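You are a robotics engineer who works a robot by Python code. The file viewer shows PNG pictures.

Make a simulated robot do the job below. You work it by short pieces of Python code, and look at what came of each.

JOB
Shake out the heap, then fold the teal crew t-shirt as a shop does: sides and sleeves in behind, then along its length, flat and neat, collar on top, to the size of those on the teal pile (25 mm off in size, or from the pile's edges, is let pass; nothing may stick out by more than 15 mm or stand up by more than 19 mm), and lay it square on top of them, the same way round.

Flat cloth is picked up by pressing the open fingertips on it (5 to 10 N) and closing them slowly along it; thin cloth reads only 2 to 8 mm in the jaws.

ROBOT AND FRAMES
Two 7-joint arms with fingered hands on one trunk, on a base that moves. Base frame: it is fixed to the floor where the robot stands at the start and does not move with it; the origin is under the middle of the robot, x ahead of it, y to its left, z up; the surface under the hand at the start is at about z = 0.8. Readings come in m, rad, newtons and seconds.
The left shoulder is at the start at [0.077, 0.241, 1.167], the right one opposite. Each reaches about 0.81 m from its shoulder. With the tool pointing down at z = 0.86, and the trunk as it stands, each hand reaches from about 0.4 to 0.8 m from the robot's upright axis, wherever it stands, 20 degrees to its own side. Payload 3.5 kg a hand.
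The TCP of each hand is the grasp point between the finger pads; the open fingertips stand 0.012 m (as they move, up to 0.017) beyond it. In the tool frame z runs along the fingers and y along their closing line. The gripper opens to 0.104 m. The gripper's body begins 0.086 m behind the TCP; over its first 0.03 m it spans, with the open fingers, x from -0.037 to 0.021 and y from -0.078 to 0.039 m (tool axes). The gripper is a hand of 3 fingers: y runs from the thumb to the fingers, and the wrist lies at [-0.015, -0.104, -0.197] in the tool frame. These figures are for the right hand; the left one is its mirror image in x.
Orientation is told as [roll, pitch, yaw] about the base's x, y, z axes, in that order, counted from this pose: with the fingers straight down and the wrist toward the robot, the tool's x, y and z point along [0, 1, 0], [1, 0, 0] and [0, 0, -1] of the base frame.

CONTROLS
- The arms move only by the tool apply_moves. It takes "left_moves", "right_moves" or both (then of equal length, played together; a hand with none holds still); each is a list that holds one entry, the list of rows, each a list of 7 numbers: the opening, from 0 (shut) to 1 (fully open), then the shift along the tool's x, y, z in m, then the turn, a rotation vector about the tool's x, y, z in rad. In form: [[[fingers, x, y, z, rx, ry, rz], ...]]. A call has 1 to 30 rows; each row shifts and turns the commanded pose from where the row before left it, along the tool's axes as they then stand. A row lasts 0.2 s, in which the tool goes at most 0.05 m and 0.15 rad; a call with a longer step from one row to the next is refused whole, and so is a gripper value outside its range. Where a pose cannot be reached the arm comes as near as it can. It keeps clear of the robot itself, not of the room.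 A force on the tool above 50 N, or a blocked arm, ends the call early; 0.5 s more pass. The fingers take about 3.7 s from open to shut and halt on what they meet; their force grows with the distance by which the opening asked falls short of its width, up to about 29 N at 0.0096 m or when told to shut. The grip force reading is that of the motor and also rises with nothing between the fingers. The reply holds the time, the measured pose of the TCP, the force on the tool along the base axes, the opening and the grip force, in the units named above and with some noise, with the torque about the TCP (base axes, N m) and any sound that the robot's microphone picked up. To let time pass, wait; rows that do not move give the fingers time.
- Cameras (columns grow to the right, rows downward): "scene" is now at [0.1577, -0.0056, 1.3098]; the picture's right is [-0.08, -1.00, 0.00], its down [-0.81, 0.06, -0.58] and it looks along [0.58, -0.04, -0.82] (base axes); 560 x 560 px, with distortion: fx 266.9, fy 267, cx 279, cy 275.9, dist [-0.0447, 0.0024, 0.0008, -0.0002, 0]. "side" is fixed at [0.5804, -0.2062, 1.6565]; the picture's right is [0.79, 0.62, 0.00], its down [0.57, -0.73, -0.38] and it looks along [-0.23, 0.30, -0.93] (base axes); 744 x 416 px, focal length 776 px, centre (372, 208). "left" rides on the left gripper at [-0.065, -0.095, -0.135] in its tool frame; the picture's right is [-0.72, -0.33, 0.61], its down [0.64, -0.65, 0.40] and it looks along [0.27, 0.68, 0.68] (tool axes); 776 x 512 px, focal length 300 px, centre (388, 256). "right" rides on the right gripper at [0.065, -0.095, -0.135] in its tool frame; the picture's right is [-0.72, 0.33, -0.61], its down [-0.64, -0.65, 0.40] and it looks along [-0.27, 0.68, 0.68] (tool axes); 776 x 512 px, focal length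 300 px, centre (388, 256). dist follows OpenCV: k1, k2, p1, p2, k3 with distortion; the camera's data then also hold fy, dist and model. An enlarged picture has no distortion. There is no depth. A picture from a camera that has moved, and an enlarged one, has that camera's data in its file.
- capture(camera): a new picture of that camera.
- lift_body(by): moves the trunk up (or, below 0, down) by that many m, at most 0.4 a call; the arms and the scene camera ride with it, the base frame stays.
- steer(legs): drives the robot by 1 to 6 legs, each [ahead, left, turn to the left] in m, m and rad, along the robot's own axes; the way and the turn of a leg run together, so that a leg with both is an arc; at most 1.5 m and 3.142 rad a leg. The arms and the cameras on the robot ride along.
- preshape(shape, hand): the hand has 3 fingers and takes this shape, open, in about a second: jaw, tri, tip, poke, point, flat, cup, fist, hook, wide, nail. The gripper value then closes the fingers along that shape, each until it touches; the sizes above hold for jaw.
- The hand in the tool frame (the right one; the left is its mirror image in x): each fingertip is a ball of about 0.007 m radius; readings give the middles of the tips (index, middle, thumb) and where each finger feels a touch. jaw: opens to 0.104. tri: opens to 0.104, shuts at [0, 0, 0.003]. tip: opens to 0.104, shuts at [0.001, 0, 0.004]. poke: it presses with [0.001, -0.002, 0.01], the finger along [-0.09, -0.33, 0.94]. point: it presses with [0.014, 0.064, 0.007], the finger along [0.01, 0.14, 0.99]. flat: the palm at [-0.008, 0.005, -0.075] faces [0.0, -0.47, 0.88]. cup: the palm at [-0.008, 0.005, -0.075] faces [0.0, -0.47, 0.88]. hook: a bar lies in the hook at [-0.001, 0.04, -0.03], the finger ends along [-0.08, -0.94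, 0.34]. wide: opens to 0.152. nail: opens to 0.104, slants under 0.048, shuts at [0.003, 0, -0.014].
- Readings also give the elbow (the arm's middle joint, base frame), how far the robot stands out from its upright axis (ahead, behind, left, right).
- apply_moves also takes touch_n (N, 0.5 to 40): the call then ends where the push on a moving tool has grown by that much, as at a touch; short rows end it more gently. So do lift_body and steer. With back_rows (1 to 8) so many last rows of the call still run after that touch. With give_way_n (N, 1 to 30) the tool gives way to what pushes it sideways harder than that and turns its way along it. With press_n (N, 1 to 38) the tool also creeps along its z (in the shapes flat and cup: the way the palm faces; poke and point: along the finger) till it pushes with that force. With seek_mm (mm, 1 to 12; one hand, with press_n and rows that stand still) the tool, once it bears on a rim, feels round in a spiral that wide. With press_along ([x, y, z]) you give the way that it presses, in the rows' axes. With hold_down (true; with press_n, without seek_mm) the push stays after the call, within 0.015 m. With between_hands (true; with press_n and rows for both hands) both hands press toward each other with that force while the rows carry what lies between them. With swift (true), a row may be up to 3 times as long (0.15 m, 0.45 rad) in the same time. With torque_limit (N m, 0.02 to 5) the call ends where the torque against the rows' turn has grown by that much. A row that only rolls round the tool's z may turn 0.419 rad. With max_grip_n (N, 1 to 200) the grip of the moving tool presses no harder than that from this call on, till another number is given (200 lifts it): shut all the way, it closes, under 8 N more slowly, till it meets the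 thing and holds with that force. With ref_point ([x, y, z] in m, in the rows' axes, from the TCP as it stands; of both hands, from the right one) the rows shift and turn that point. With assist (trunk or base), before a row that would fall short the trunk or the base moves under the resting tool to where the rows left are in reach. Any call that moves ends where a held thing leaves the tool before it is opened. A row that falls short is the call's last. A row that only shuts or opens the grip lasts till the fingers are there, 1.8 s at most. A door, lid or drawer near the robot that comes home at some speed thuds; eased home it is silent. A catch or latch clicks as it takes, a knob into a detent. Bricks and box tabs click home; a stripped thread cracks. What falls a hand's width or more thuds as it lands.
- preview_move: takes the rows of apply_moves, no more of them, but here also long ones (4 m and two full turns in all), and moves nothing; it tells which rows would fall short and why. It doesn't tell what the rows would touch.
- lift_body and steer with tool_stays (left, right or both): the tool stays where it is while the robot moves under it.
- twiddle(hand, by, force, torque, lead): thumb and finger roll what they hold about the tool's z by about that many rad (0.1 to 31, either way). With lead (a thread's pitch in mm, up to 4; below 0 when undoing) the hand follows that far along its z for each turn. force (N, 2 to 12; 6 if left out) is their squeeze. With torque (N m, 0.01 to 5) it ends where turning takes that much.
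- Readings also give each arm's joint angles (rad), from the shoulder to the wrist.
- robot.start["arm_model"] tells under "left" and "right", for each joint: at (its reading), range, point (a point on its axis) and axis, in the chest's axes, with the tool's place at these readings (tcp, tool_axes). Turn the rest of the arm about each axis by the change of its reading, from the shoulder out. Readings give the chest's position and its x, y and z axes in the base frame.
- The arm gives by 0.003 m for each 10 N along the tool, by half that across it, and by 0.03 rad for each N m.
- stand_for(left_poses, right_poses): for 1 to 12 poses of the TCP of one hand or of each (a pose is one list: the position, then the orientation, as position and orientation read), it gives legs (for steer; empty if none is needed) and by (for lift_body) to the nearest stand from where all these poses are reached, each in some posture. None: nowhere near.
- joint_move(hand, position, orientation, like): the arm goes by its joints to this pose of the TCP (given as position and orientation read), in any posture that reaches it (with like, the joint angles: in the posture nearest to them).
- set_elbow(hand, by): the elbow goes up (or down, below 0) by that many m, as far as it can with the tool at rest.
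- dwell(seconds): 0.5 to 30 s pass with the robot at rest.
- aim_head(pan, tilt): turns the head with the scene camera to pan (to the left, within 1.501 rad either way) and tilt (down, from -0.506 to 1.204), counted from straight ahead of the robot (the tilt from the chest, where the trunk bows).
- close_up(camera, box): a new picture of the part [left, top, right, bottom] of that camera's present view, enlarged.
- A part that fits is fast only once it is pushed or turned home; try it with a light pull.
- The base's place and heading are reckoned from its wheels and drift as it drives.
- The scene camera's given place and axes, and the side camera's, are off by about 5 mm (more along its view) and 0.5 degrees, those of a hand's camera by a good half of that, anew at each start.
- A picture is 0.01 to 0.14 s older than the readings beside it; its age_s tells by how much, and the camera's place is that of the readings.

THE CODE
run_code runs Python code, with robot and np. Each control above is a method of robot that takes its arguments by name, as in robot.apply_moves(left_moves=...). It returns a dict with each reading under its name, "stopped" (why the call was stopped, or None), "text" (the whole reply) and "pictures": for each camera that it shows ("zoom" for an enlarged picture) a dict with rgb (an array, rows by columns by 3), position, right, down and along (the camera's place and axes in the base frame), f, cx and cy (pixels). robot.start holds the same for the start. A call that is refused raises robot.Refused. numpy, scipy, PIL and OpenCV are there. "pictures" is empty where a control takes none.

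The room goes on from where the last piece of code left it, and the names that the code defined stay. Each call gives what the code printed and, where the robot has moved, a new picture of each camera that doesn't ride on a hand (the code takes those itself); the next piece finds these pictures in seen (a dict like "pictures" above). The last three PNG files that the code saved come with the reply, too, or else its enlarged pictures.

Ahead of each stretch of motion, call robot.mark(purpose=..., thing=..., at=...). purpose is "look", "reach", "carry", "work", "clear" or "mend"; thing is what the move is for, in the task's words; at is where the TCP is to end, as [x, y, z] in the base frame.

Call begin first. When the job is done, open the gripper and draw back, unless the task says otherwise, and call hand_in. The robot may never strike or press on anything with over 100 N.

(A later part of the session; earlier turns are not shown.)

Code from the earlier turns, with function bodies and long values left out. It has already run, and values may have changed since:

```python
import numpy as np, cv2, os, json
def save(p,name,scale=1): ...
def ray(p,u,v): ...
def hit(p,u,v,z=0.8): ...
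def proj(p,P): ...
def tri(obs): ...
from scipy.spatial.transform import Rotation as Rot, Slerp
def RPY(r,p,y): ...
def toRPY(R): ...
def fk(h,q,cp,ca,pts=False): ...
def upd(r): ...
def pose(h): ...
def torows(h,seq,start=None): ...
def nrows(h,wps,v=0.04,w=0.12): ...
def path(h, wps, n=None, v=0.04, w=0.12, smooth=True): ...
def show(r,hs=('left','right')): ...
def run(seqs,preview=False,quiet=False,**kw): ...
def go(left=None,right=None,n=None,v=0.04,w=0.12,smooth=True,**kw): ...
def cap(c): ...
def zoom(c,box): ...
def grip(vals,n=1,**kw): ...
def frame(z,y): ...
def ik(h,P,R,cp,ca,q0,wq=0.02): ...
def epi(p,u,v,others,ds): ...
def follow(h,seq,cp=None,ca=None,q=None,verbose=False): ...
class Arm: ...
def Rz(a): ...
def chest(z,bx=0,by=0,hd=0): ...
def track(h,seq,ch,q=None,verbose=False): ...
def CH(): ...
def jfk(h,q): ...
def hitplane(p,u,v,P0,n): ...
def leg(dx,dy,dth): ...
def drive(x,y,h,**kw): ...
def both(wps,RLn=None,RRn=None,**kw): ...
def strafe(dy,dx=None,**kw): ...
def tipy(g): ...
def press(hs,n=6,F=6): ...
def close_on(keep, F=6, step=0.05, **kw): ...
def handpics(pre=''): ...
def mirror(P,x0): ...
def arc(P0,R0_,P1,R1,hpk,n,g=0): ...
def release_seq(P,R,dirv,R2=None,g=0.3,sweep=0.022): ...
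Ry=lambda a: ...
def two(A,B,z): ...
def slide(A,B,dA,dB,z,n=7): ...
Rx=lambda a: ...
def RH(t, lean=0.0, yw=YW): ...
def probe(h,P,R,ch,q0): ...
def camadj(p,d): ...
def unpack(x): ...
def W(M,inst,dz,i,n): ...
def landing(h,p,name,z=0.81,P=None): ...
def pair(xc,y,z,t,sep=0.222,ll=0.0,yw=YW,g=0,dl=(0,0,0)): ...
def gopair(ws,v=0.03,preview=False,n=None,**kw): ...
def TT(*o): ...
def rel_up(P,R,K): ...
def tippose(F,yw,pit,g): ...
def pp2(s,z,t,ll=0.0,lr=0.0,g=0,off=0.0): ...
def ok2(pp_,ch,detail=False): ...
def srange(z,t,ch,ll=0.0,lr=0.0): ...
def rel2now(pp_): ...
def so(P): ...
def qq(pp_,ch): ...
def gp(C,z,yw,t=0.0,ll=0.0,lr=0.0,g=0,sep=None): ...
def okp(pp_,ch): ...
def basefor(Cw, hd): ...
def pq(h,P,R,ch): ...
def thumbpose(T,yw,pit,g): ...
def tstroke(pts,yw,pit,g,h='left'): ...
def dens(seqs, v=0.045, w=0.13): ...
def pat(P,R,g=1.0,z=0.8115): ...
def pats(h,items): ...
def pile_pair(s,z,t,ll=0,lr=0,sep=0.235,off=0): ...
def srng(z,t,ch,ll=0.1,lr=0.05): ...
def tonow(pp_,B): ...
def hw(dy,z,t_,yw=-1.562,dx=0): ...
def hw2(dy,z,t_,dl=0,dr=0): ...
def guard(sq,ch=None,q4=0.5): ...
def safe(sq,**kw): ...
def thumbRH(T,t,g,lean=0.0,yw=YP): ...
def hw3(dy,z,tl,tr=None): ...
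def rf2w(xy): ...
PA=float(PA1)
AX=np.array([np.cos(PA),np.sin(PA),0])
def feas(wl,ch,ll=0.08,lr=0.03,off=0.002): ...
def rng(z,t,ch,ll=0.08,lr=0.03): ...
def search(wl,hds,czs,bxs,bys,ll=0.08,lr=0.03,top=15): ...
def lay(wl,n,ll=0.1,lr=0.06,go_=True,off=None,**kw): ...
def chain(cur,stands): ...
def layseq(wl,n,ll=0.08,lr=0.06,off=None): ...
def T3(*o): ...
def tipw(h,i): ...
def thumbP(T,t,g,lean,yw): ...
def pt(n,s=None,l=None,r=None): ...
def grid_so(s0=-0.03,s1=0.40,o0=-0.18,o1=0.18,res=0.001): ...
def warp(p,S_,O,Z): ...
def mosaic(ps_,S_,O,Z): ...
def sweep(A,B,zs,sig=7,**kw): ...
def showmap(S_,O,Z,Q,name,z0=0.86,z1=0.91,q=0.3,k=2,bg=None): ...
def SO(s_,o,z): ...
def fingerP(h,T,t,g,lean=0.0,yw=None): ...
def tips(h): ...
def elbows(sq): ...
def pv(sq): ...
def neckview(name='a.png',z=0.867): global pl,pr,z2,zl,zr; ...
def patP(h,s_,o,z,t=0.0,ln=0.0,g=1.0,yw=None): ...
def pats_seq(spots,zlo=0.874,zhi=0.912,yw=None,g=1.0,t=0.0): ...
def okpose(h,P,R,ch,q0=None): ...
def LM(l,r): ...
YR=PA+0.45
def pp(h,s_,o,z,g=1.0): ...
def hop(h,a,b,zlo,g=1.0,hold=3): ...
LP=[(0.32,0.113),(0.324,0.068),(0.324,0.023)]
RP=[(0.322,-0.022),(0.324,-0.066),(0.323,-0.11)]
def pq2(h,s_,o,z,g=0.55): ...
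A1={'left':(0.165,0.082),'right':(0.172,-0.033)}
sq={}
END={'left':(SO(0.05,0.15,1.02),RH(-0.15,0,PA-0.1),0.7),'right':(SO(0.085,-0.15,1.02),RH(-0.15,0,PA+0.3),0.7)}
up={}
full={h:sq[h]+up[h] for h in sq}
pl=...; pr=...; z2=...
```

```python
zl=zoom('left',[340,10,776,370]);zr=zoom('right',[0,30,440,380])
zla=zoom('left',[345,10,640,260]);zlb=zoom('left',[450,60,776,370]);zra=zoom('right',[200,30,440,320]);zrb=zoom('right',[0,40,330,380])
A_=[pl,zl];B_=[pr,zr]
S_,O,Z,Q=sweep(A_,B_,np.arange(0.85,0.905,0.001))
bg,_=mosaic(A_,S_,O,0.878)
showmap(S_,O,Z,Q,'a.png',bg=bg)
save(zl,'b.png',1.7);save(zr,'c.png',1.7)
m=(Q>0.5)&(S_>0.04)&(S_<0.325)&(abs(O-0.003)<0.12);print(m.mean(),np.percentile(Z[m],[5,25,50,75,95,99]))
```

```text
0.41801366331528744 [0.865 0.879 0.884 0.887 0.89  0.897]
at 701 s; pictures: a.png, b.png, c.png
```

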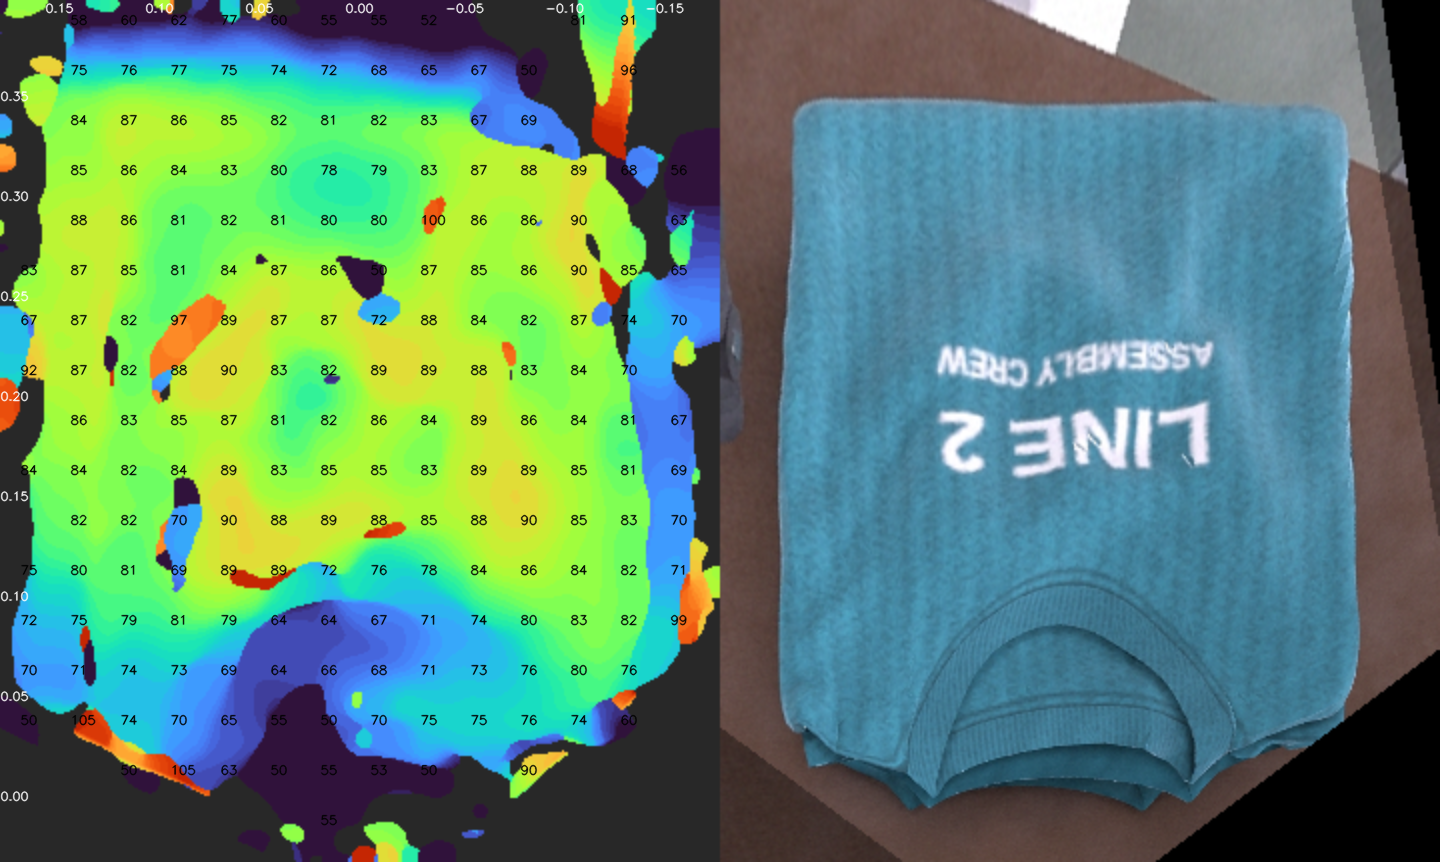

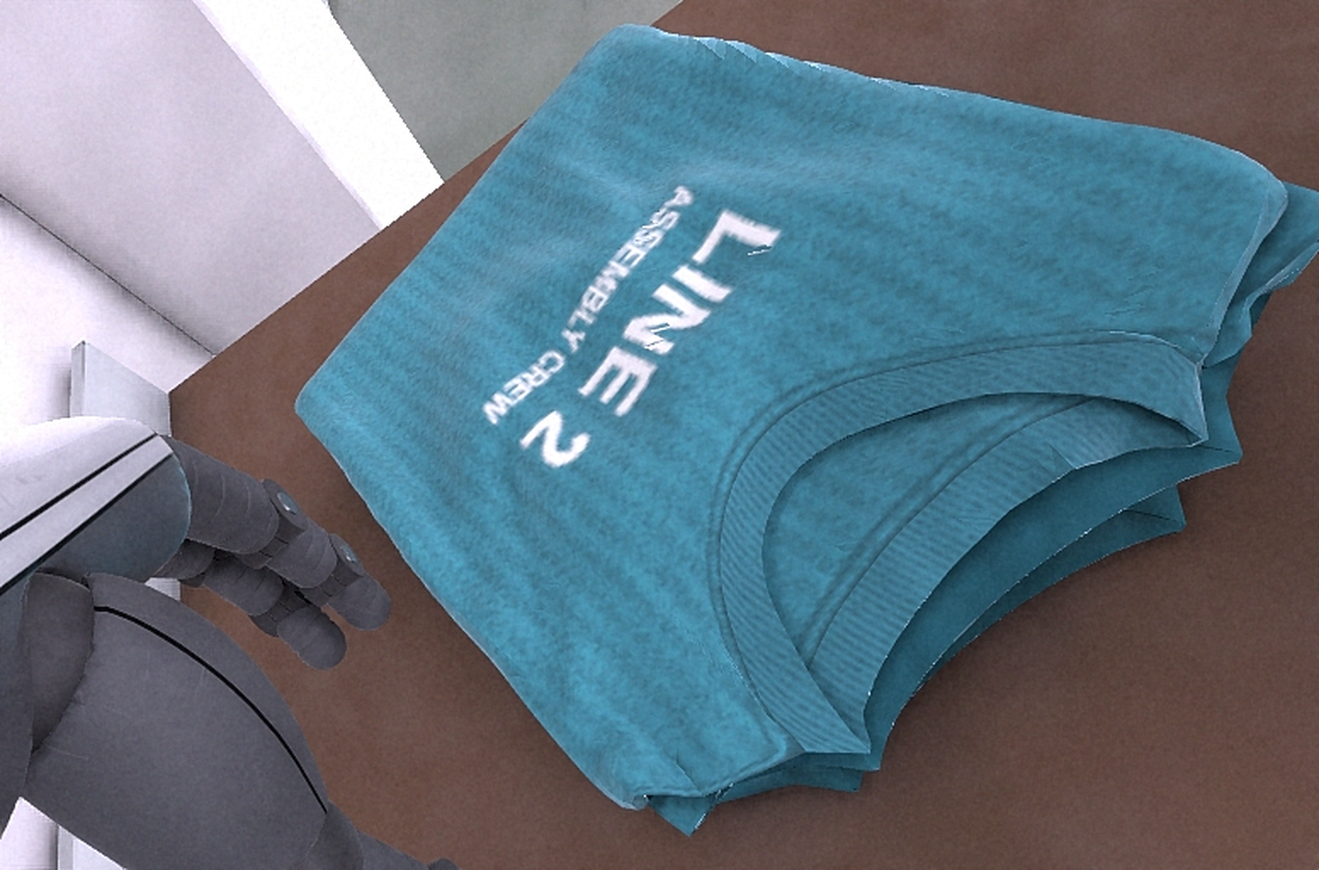

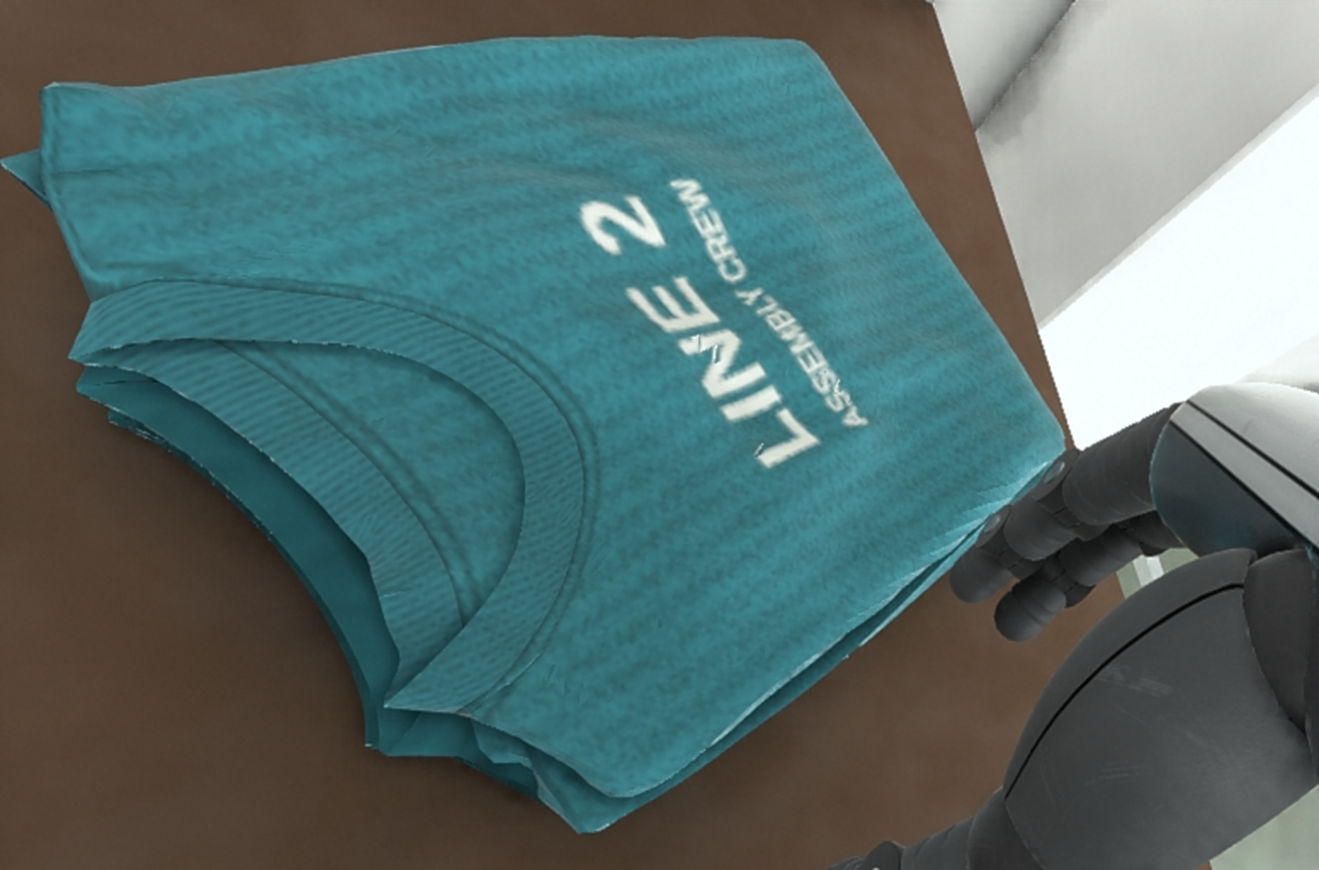

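```python
S,L_,R_=(z2,1.9),(zl,1.7),(zr,1.7)
pt('neck tip L',(121,636),(868,752),(69,357))
pt('neck tip R',(369,791),(1206,443),(383,708))
pt('pile neck L',(133,672),(878,770),(77,390))
pt('pile neck R',(386,855),(1241,462),(385,755))
pt('hem corner L',(67,542),(690,835),(0,162))
pt('shoulder L',(78,474),(640,808),(42,88))
pt('hem corner R',(561,845),None,(583,832))
pt('hem R2',(516,828),None,(538,797))
pt('shoulder R',(580,797),(1283,182),(625,797))
pt('fold L',None,(296,405),(806,42))
pt('fold R',(980,322),(625,25),(1064,437))
# outline from near-vertical hand views at the edge heights
def edge(p,k,pts,z): return [so(hit(p,u/k,v/k,z))[:2] for u,v in pts]
print('left edge',edge(zl,1.7,[(305,425),(380,520),(470,640),(560,750),(620,803)],0.873))
print('right edge top half',edge(zr,1.7,[(655,790),(760,710),(880,615),(960,545)],0.878))
print('right edge hem half',edge(zr,1.7,[(600,828),(760,722),(880,632),(950,567)],0.864))
print('fold edge',edge(zl,1.7,[(310,380),(380,300),(470,185),(560,82)],0.881))
S_,O,Z,Q=sweep([pl,zl,zla],[pr,zr,zra],np.arange(0.87,0.905,0.001),sig=11,s0=0.15,s1=0.30,o0=0.0,o1=0.15)
print(np.round((Z[::15,::15]-0.8)*1000).astype(int));print(Q[::15,::15].round(1))
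za=zoom('scene',[120,240,200,320]);save(za,'a.png',1.6);save(zra,'b.png',1.4);save(zla,'c.png',1.4)
```

```text
neck tip L             (0.0027, 0.0726, 0.8624) [0.0009 0.0009 0.0007]
neck tip R             (0.0098, -0.0628, 0.8629) [0.0007 0.0005 0.0011]
pile neck L            (-0.0009, 0.0738, 0.8413) [0.0008 0.0005 0.0004]
pile neck R            (0.0022, -0.0732, 0.8407) [0.0017 0.0005 0.0018]
hem corner L           (0.019, 0.1376, 0.8613) [0.0004 0.0007 0.0006]
shoulder L             (0.0355, 0.1412, 0.8842) [0.0018 0.0023 0.0009]
hem corner R           (0.0317, -0.134, 0.8647) [0.0007 0.0007]
hem R2                 (0.0281, -0.1154, 0.8623) [0.0003 0.0003]
shoulder R             (0.0467, -0.1326, 0.8758) [0.0023 0.0019 0.0004]
fold L                 (0.3391, 0.1398, 0.8831) [0.001 0.001]
fold R                 (0.3357, -0.1261, 0.8822) [0.0037 0.0043 0.007 ]
left edge [(0.3311, 0.1453), (0.2315, 0.148), (0.1393, 0.1522), (0.0726, 0.1528), (0.0417, 0.148)]
right edge top half [(0.0555, -0.1368), (0.1022, -0.1372), (0.1714, -0.1366), (0.2327, -0.1334)]
right edge hem half [(0.0372, -0.1368), (0.1045, -0.1424), (0.1747, -0.1442), (0.2305, -0.1404)]
fold edge [(0.3455, 0.1231), (0.343, 0.0599), (0.3471, -0.0211), (0.3442, -0.0908)]
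[[ 88  88  87  82  81  81  81  81  80  79]
 [ 88  88  87  82  81  81  82  82  97  81]
 [ 87  88  87  81  81  82  98  98  85  84]
 [ 87  87  85  82  81  98  86  87  86  87]
 [ 87  87  83  82  98  98  89  87  86  87]
 [ 87  87  83  82  97  89  89  88  82  82]
 [ 87  87  83  83  89  89  89  82  80  81]
 [ 87  87  83  84  86  88  87  82  80  82]
 [ 86  86  83  84  85  87  86  83  82  83]
 [105  85  83  83  85  88  87  84  83  85]]
[[0.8 0.8 0.5 0.6 0.8 0.8 0.8 0.7 0.7 0.6]
 [0.8 0.8 0.6 0.6 0.8 0.8 0.7 0.6 0.5 0.4]
 [0.8 0.7 0.5 0.6 0.8 0.6 0.5 0.5 0.5 0.5]
 [0.8 0.7 0.5 0.7 0.7 0.5 0.4 0.6 0.7 0.6]
 [0.8 0.7 0.5 0.7 0.5 0.4 0.6 0.7 0.7 0.7]
 [0.8 0.7 0.5 0.5 0.4 0.7 0.8 0.7 0.7 0.7]
 [0.8 0.7 0.5 0.4 0.5 0.8 0.8 0.7 0.8 0.7]
 [0.7 0.6 0.6 0.5 0.6 0.8 0.8 0.8 0.8 0.8]
 [0.6 0.6 0.7 0.7 0.7 0.8 0.8 0.8 0.8 0.7]
 [0.5 0.5 0.7 0.7 0.5 0.7 0.7 0.8 0.8 0.7]]
at 701 s; pictures: a.png, b.png, c.png
```

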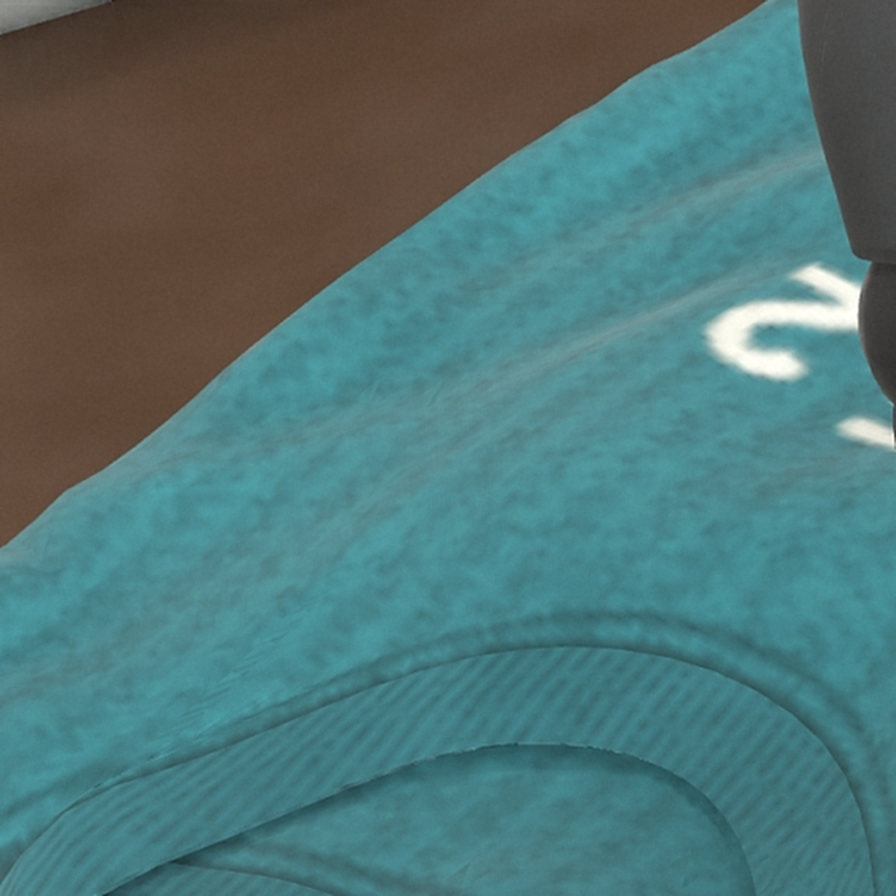

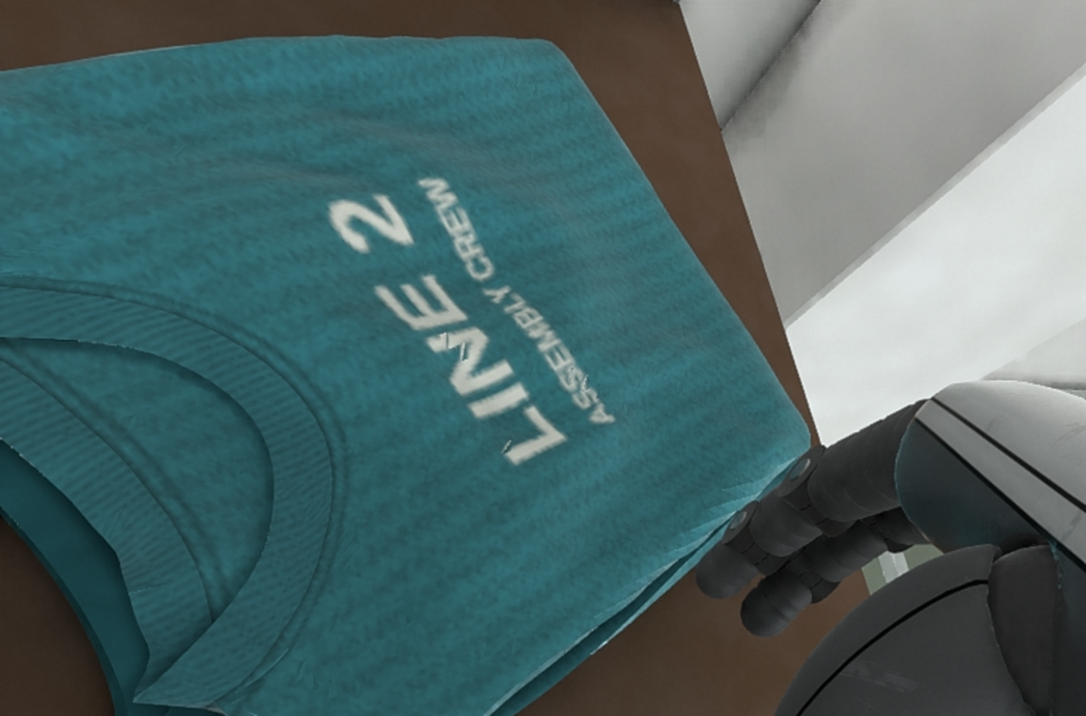

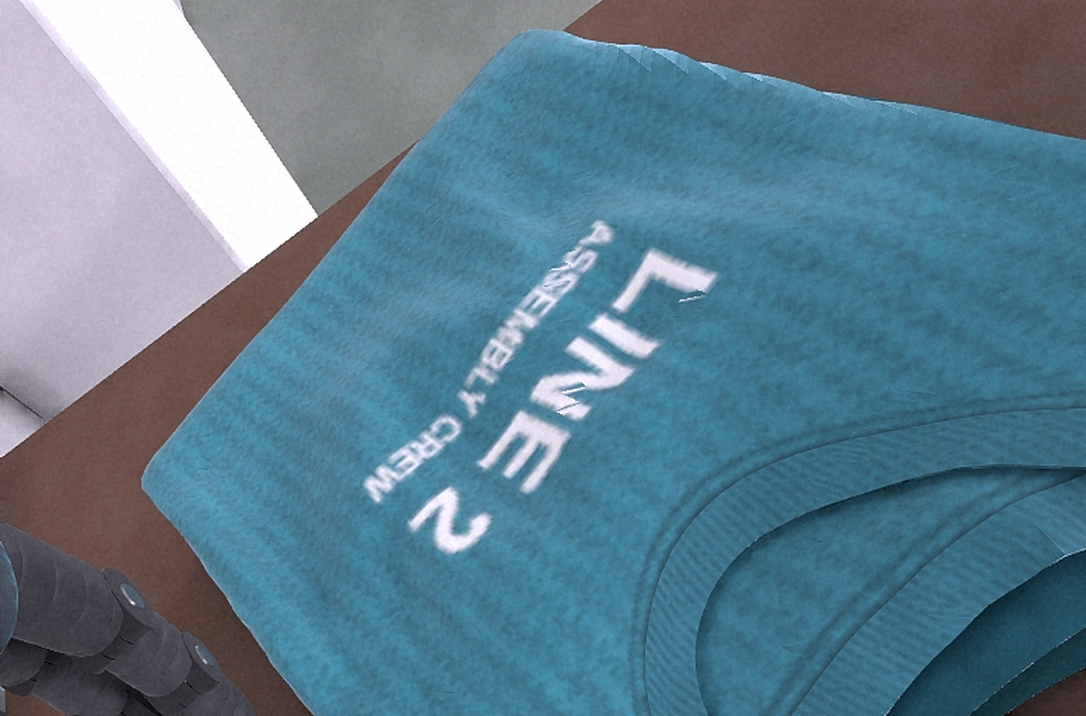

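```python
zA=zoom('scene',[205,290,295,390]);save(zA,'a.png',1.9)
zB=zoom('right',[220,240,410,375]);save(zB,'b.png',1.6)
zC=zoom('left',[380,220,560,360]);save(zC,'c.png',1.6)
print(so(pl['position']),so(pr['position']),so(zA['position']))
```

```text
(-0.0295, 0.0926, 1.1637) (-0.0034, -0.1096, 1.1652) (-0.0778, -0.3224, 1.2545)
at 701 s; pictures: a.png, b.png, c.png
```

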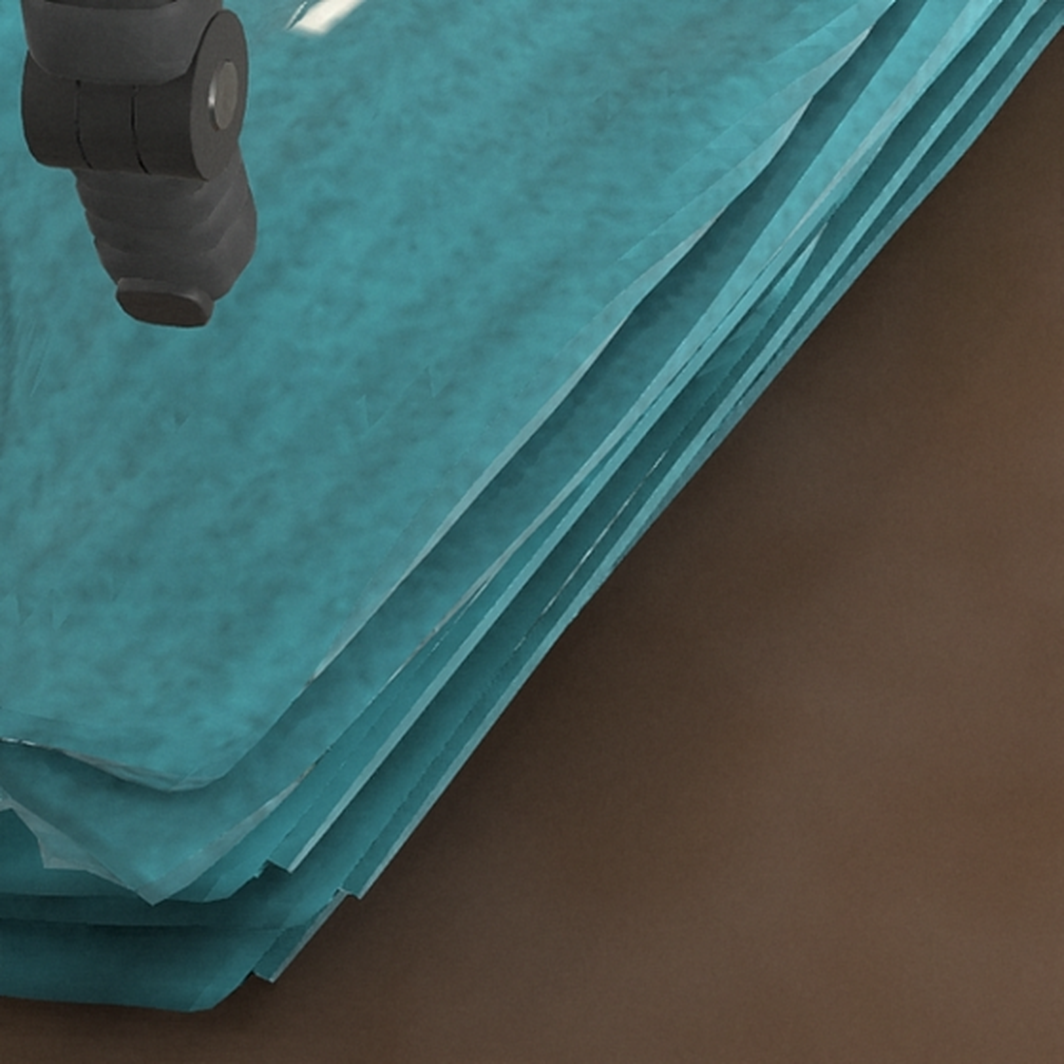

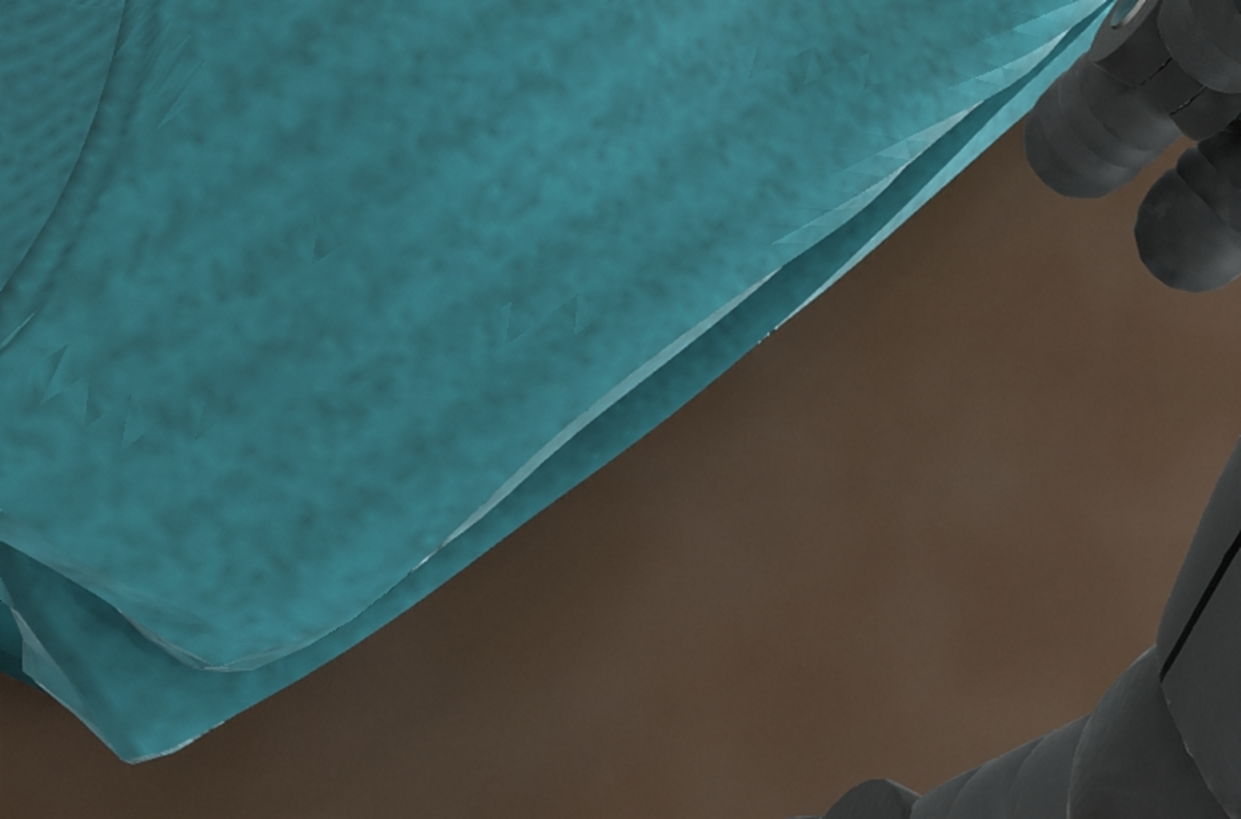

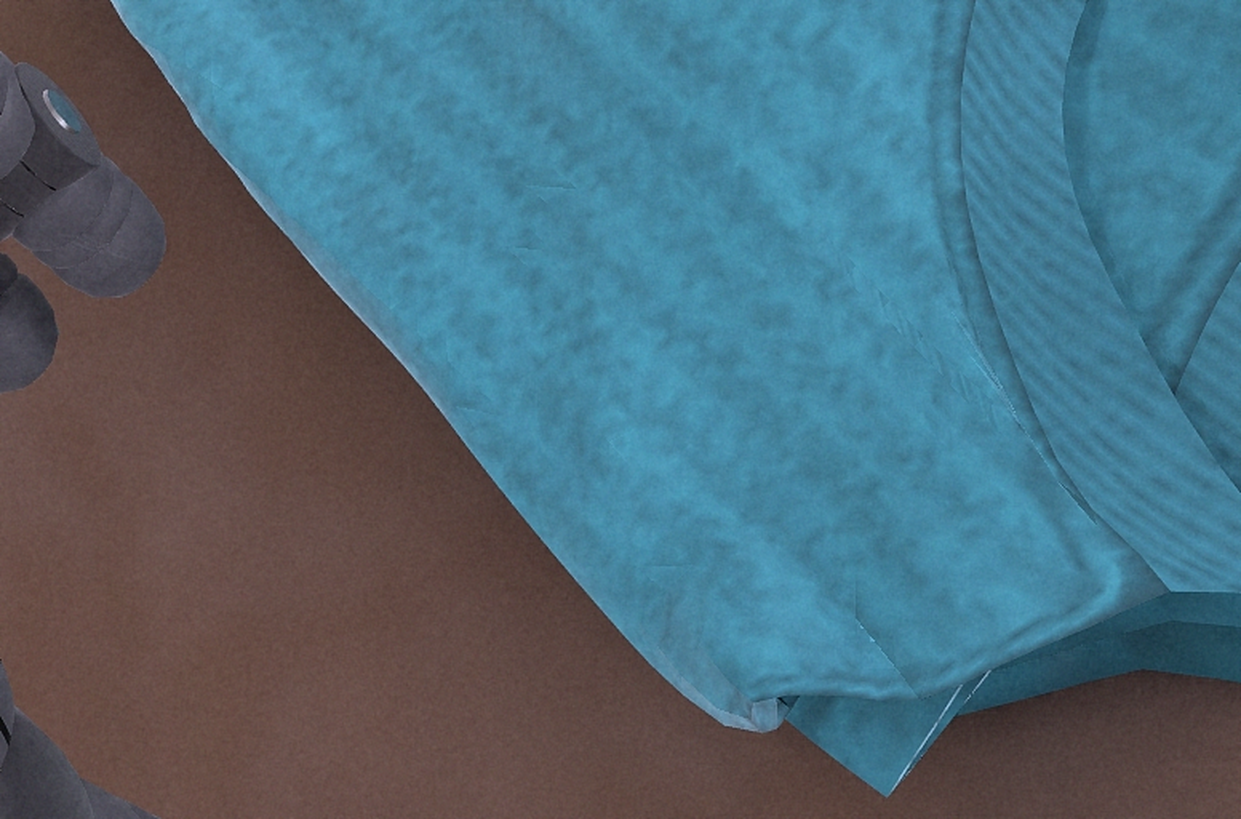

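```python
def edge_tri(pA,kA,ptsA,pB,kB,ptsB):
    out=[]
    for u,v in ptsB:
        best=None
        for z in np.arange(0.835,0.895,0.0005):
            P=hit(pB,u/kB,v/kB,z);q=proj(pA,P)*kA;A=np.array(ptsA,float)
            d=min(np.linalg.norm(q-(a+np.clip((q-a)@(b-a)/((b-a)@(b-a)),0,1)*(b-a))) for a,b in zip(A[:-1],A[1:]))
            if best is None or d<best[0]: best=(d,so(P))
        out.append((round(float(best[0]),1),best[1]))
    return out
print('hem half',edge_tri(zA,1.9,[(185,888),(300,783),(330,748),(440,628),(545,515),(640,424),(760,290),(860,175),(960,50)],zB,1.6,[(220,724),(360,642),(500,542),(650,432),(760,343),(900,225),(1010,130)]))
print('top half',edge_tri(zA,1.9,[(215,780),(315,680),(440,537),(560,408),(630,313),(760,180),(865,40)],zB,1.6,[(330,634),(440,548),(560,450),(680,352),(800,255),(900,175)]))
for z in(0.868,0.878):print(z,[so(hit(zC,u/1.6,v/1.6,z))[:2] for u,v in[(112,0),(195,125),(300,250),(400,362),(500,487),(600,605),(680,688),(730,725)]])
for z in(0.838,0.842,0.846):print('pile hem-half corner',z,so(hit(zA,290/1.9,870/1.9,z)))
for z in(0.800,0.803):print('bottom hem-half corner',z,so(hit(zA,273/1.9,980/1.9,z)))
```

```text
hem half [(0.5, (0.0431, -0.1382, 0.8665)), (0.4, (0.0641, -0.1412, 0.8685)), (0.4, (0.0893, -0.1424, 0.869)), (0.4, (0.1208, -0.1437, 0.8675)), (0.6, (0.1493, -0.144, 0.8635)), (0.1, (0.1911, -0.1434, 0.8595)), (0.4, (0.2289, -0.1424, 0.857))]
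top half [(0.7, (0.0592, -0.1364, 0.879)), (0.0, (0.0788, -0.1364, 0.878)), (0.4, (0.1031, -0.1359, 0.8765)), (0.1, (0.1308, -0.1354, 0.874)), (0.5, (0.1604, -0.1347, 0.8745)), (0.3, (0.1903, -0.1345, 0.871))]
0.868 [(0.2481, 0.1492), (0.205, 0.153), (0.163, 0.1529), (0.1289, 0.1519), (0.0968, 0.1526), (0.069, 0.1524), (0.0501, 0.151), (0.0407, 0.1487)]
0.878 [(0.2388, 0.1472), (0.1971, 0.151), (0.1565, 0.1509), (0.1236, 0.1499), (0.0925, 0.1506), (0.0656, 0.1504), (0.0474, 0.1491), (0.0383, 0.1468)]
pile hem-half corner 0.838 (0.0544, -0.1351, 0.838)
pile hem-half corner 0.842 (0.0531, -0.1368, 0.842)
pile hem-half corner 0.846 (0.0518, -0.1386, 0.846)
bottom hem-half corner 0.8 (0.0502, -0.1283, 0.8)
bottom hem-half corner 0.803 (0.0493, -0.1296, 0.803)
at 701 s; pictures: none, as the robot has not moved
```

```python
zA=zoom('scene',[172,340,232,385]);zA2=zoom('scene',[100,282,140,335]);save(np.hstack([zA['rgb'],zA2['rgb']]),'a.png',1.25)
zB=zoom('right',[145,290,285,375]);zB2=zoom('left',[690,60,776,200]);save(np.vstack([zB['rgb'],zB2['rgb']]),'b.png',1.2)
S_,O=grid_so(-0.01,0.08,-0.16,0.16,0.00025)
zC=zoom('left',[470,290,600,365])
a,_=mosaic([pl,zl,zC],S_,O,0.87);b,_=mosaic([pr,zr,zB],S_,O,0.87)
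im=np.hstack([a[:,:640],b[:,640:]]).copy()
for s_ in np.arange(0,0.08,0.01):
    r_=int(np.argmin(abs(S_[:,0]-s_)));ov=im.copy();cv2.line(ov,(0,r_),(im.shape[1],r_),(255,255,0),1);im=cv2.addWeighted(ov,0.2,im,0.8,0);cv2.putText(im,'%.2f'%s_,(620,r_),cv2.FONT_HERSHEY_SIMPLEX,0.4,(255,255,0),1,cv2.LINE_AA)
for o in np.arange(-0.15,0.151,0.01):
    c_=int(np.argmin(abs(O[0]-o)));ov=im.copy();cv2.line(ov,(c_,0),(c_,im.shape[0]),(255,255,0),1);im=cv2.addWeighted(ov,0.12,im,0.88,0);cv2.putText(im,'%d'%round(o*100),(c_-8,12),cv2.FONT_HERSHEY_SIMPLEX,0.4,(255,255,0),1,cv2.LINE_AA)
save(im,'c.png',1.2)
```

```text
at 701 s; pictures: a.png, b.png, c.png
```

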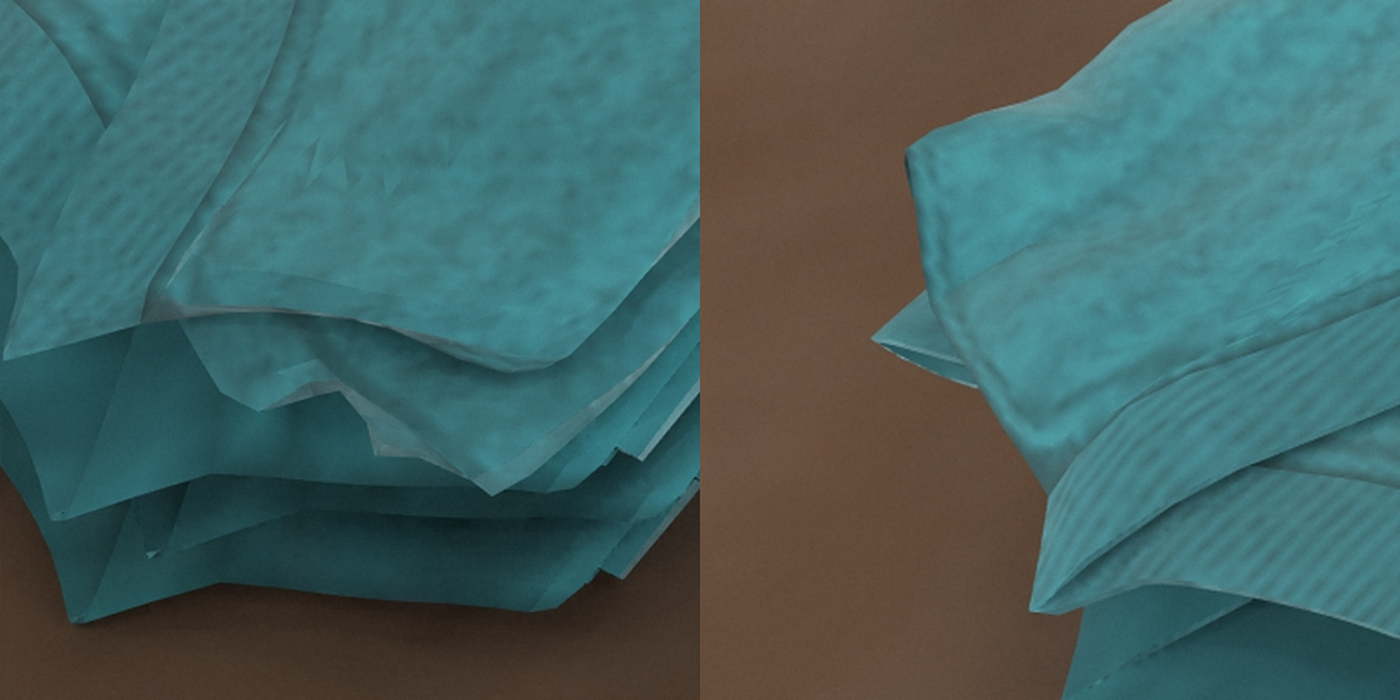

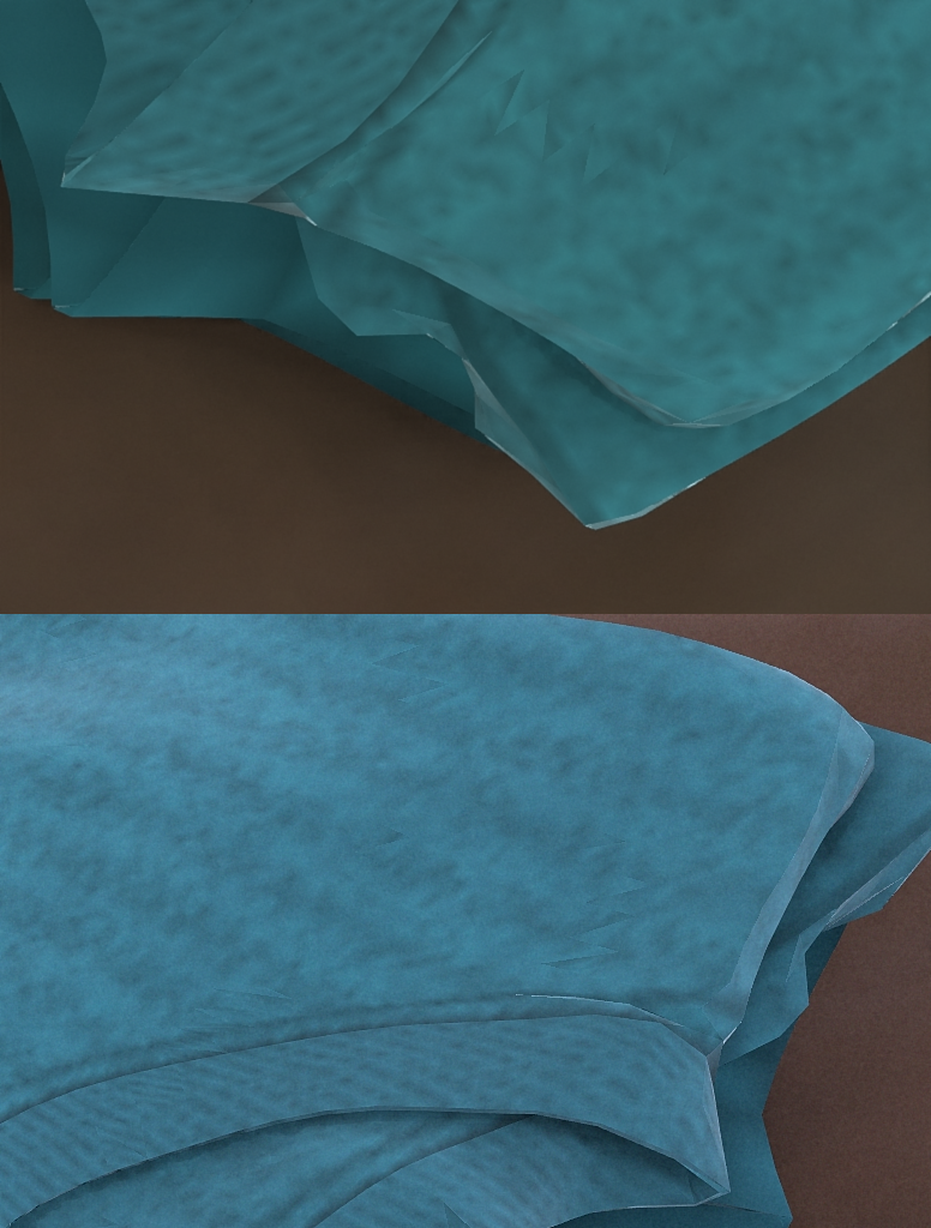

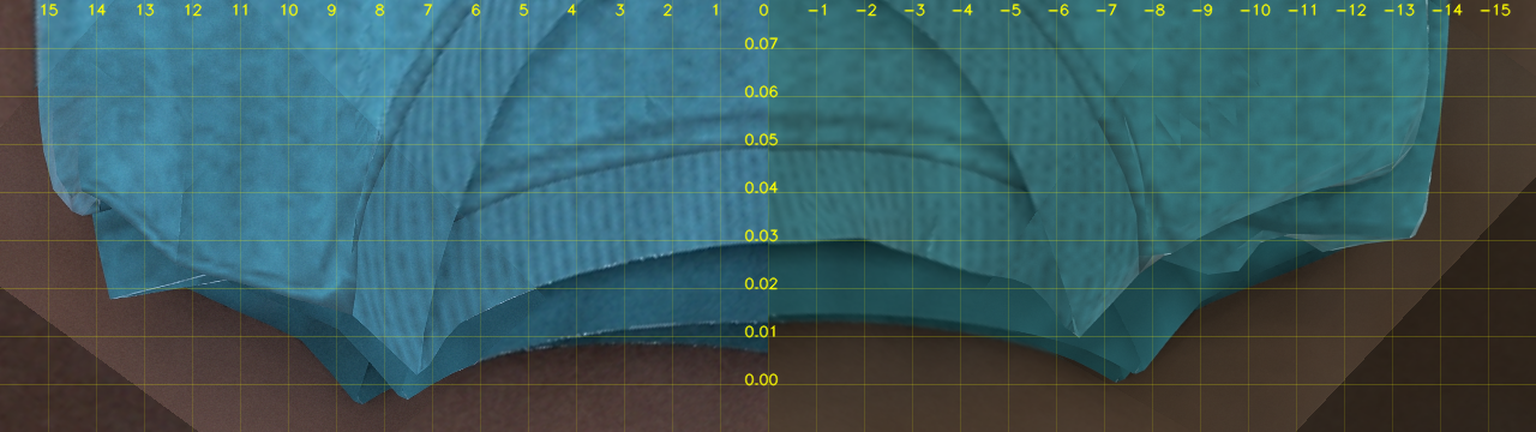

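```python
YW2={'left':PA,'right':PA+0.1}
def fp(h,s_,o,z,t=-0.3,g=0.55): return fingerP(h,SO(s_,o,z),t,g,0,YW2[h])
C2={'left':(0.066,0.127),'right':(0.076,-0.120)}
sq={h:path(h,[fp(h,*C2[h],0.93),fp(h,*C2[h],0.895)],9,0.02,0.1)+[fp(h,*C2[h],0.883),fp(h,*C2[h],0.876)] for h in C2}
chk={h:sq[h]+[fp(h,C2[h][0]-0.03,C2[h][1],0.872)] for h in sq}
if pv(chk):
    robot.mark(purpose='work',thing='smooth the shoulders of the teal t-shirt over the hem',at=[float(v) for v in sq['left'][-1][0]-AX*0.01])
    r=run(sq)
    a={}
    for h in('left','right'):
        P,R=pose(h);d=R.T@(-AX*0.0025);a[h+'_moves']=[[[0.55,0,0,0,0,0,0]]*4+[[0.55,*[float(v) for v in d],0,0,0]]*4]
    r=upd(robot.apply_moves(**a,press_n=9));show(r);print(tips('left'),tips('right'))
def shoulders(name='a.png',z=0.868):
    global pl,pr,zl,zr,z2
    pl=cap('left');pr=cap('right')
    def box(p,o):
        uv=proj(p,np.array([SO(s_,oo,z) for s_ in(0.0,0.07) for oo in o]));lo=uv.min(0)-10;hi=uv.max(0)+10
        return [max(lo[0],0),max(lo[1],0),min(hi[0],776),min(hi[1],512)]
    zl=zoom('left',box(pl,(0.06,0.16)));zr=zoom('right',box(pr,(-0.06,-0.15)));z2=zoom('scene',[95,265,255,400])
    S_,O=grid_so(-0.01,0.09,-0.16,0.16,0.00025)
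    a,_=mosaic([pl,zl],S_,O,z);b,_=mosaic([pr,zr],S_,O,z)
    im=np.hstack([a[:,:640],b[:,640:]]).copy()
    for s_ in np.arange(0,0.09,0.01):
        r_=int(np.argmin(abs(S_[:,0]-s_)));ov=im.copy();cv2.line(ov,(0,r_),(im.shape[1],r_),(255,255,0),1);im=cv2.addWeighted(ov,0.2,im,0.8,0);cv2.putText(im,'%.2f'%s_,(620,r_),cv2.FONT_HERSHEY_SIMPLEX,0.4,(255,255,0),1,cv2.LINE_AA)
    for o in np.arange(-0.15,0.151,0.01):
        c_=int(np.argmin(abs(O[0]-o)));ov=im.copy();cv2.line(ov,(c_,0),(c_,im.shape[0]),(255,255,0),1);im=cv2.addWeighted(ov,0.12,im,0.88,0);cv2.putText(im,'%d'%round(o*100),(c_-8,12),cv2.FONT_HERSHEY_SIMPLEX,0.4,(255,255,0),1,cv2.LINE_AA)
    save(im,name,1.2);save(z2,'b.png',1.9);save(np.vstack([zl['rgb'],zr['rgb']]),'c.png',1.1)
shoulders()
```

```text
left rows 12 err 0.0001 min q4 1.56 margin 0.52
right rows 12 err 0.0003 min q4 1.61 margin 0.16
left lowest elbow 1.087
right lowest elbow 1.178
every row is in reach
t 703.4 stopped: None
left [0.535, -0.6349, 0.89] [-0.003, 0.297, -1.23] F [-0.6, 0.4, 1.7] w 0.0573 gf 0.1 q [1.637, 1.073, -1.314, 1.719, 1.491, -1.347, 0.066]
right [0.3082, -0.7257, 0.8906] [0.0, 0.295, -1.136] F [-0.9, 0.0, 2.6] w 0.0562 gf 0.1 q [1.932, -0.152, -1.644, 1.623, -1.719, 1.689, -0.906]
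  > left joints allow a turn about the tool's z of: [1.571, -2.967]
  > right joints allow a turn about the tool's z of: [0.873, -1.745]
  > stops so far: 2
t 705.5 stopped: None
left [0.5317, -0.6267, 0.8857] [-0.002, 0.283, -1.231] F [0.6, -3.2, 6.7] w 0.0577 gf 0.1 q [1.616, 1.114, -1.307, 1.761, 1.489, -1.318, 0.066]
right [0.3046, -0.7169, 0.8883] [0.0, 0.283, -1.138] F [1.2, -2.8, 6.5] w 0.0577 gf 0.1 q [1.932, -0.176, -1.648, 1.63, -1.723, 1.698, -0.874]
  > left joints allow a turn about the tool's z of: [1.571, -2.967]
  > right joints allow a turn about the tool's z of: [0.873, -1.745]
  > stops so far: 2
[(0.0588, 0.1183, 0.872), (0.0572, 0.1343, 0.8721), (-0.0105, 0.1232, 0.8927)] [(0.0667, -0.1125, 0.8744), (0.069, -0.1283, 0.8734), (-0.0009, -0.1238, 0.8959)]
at 706 s; pictures: scene, side, a.png, b.png, c.png
```

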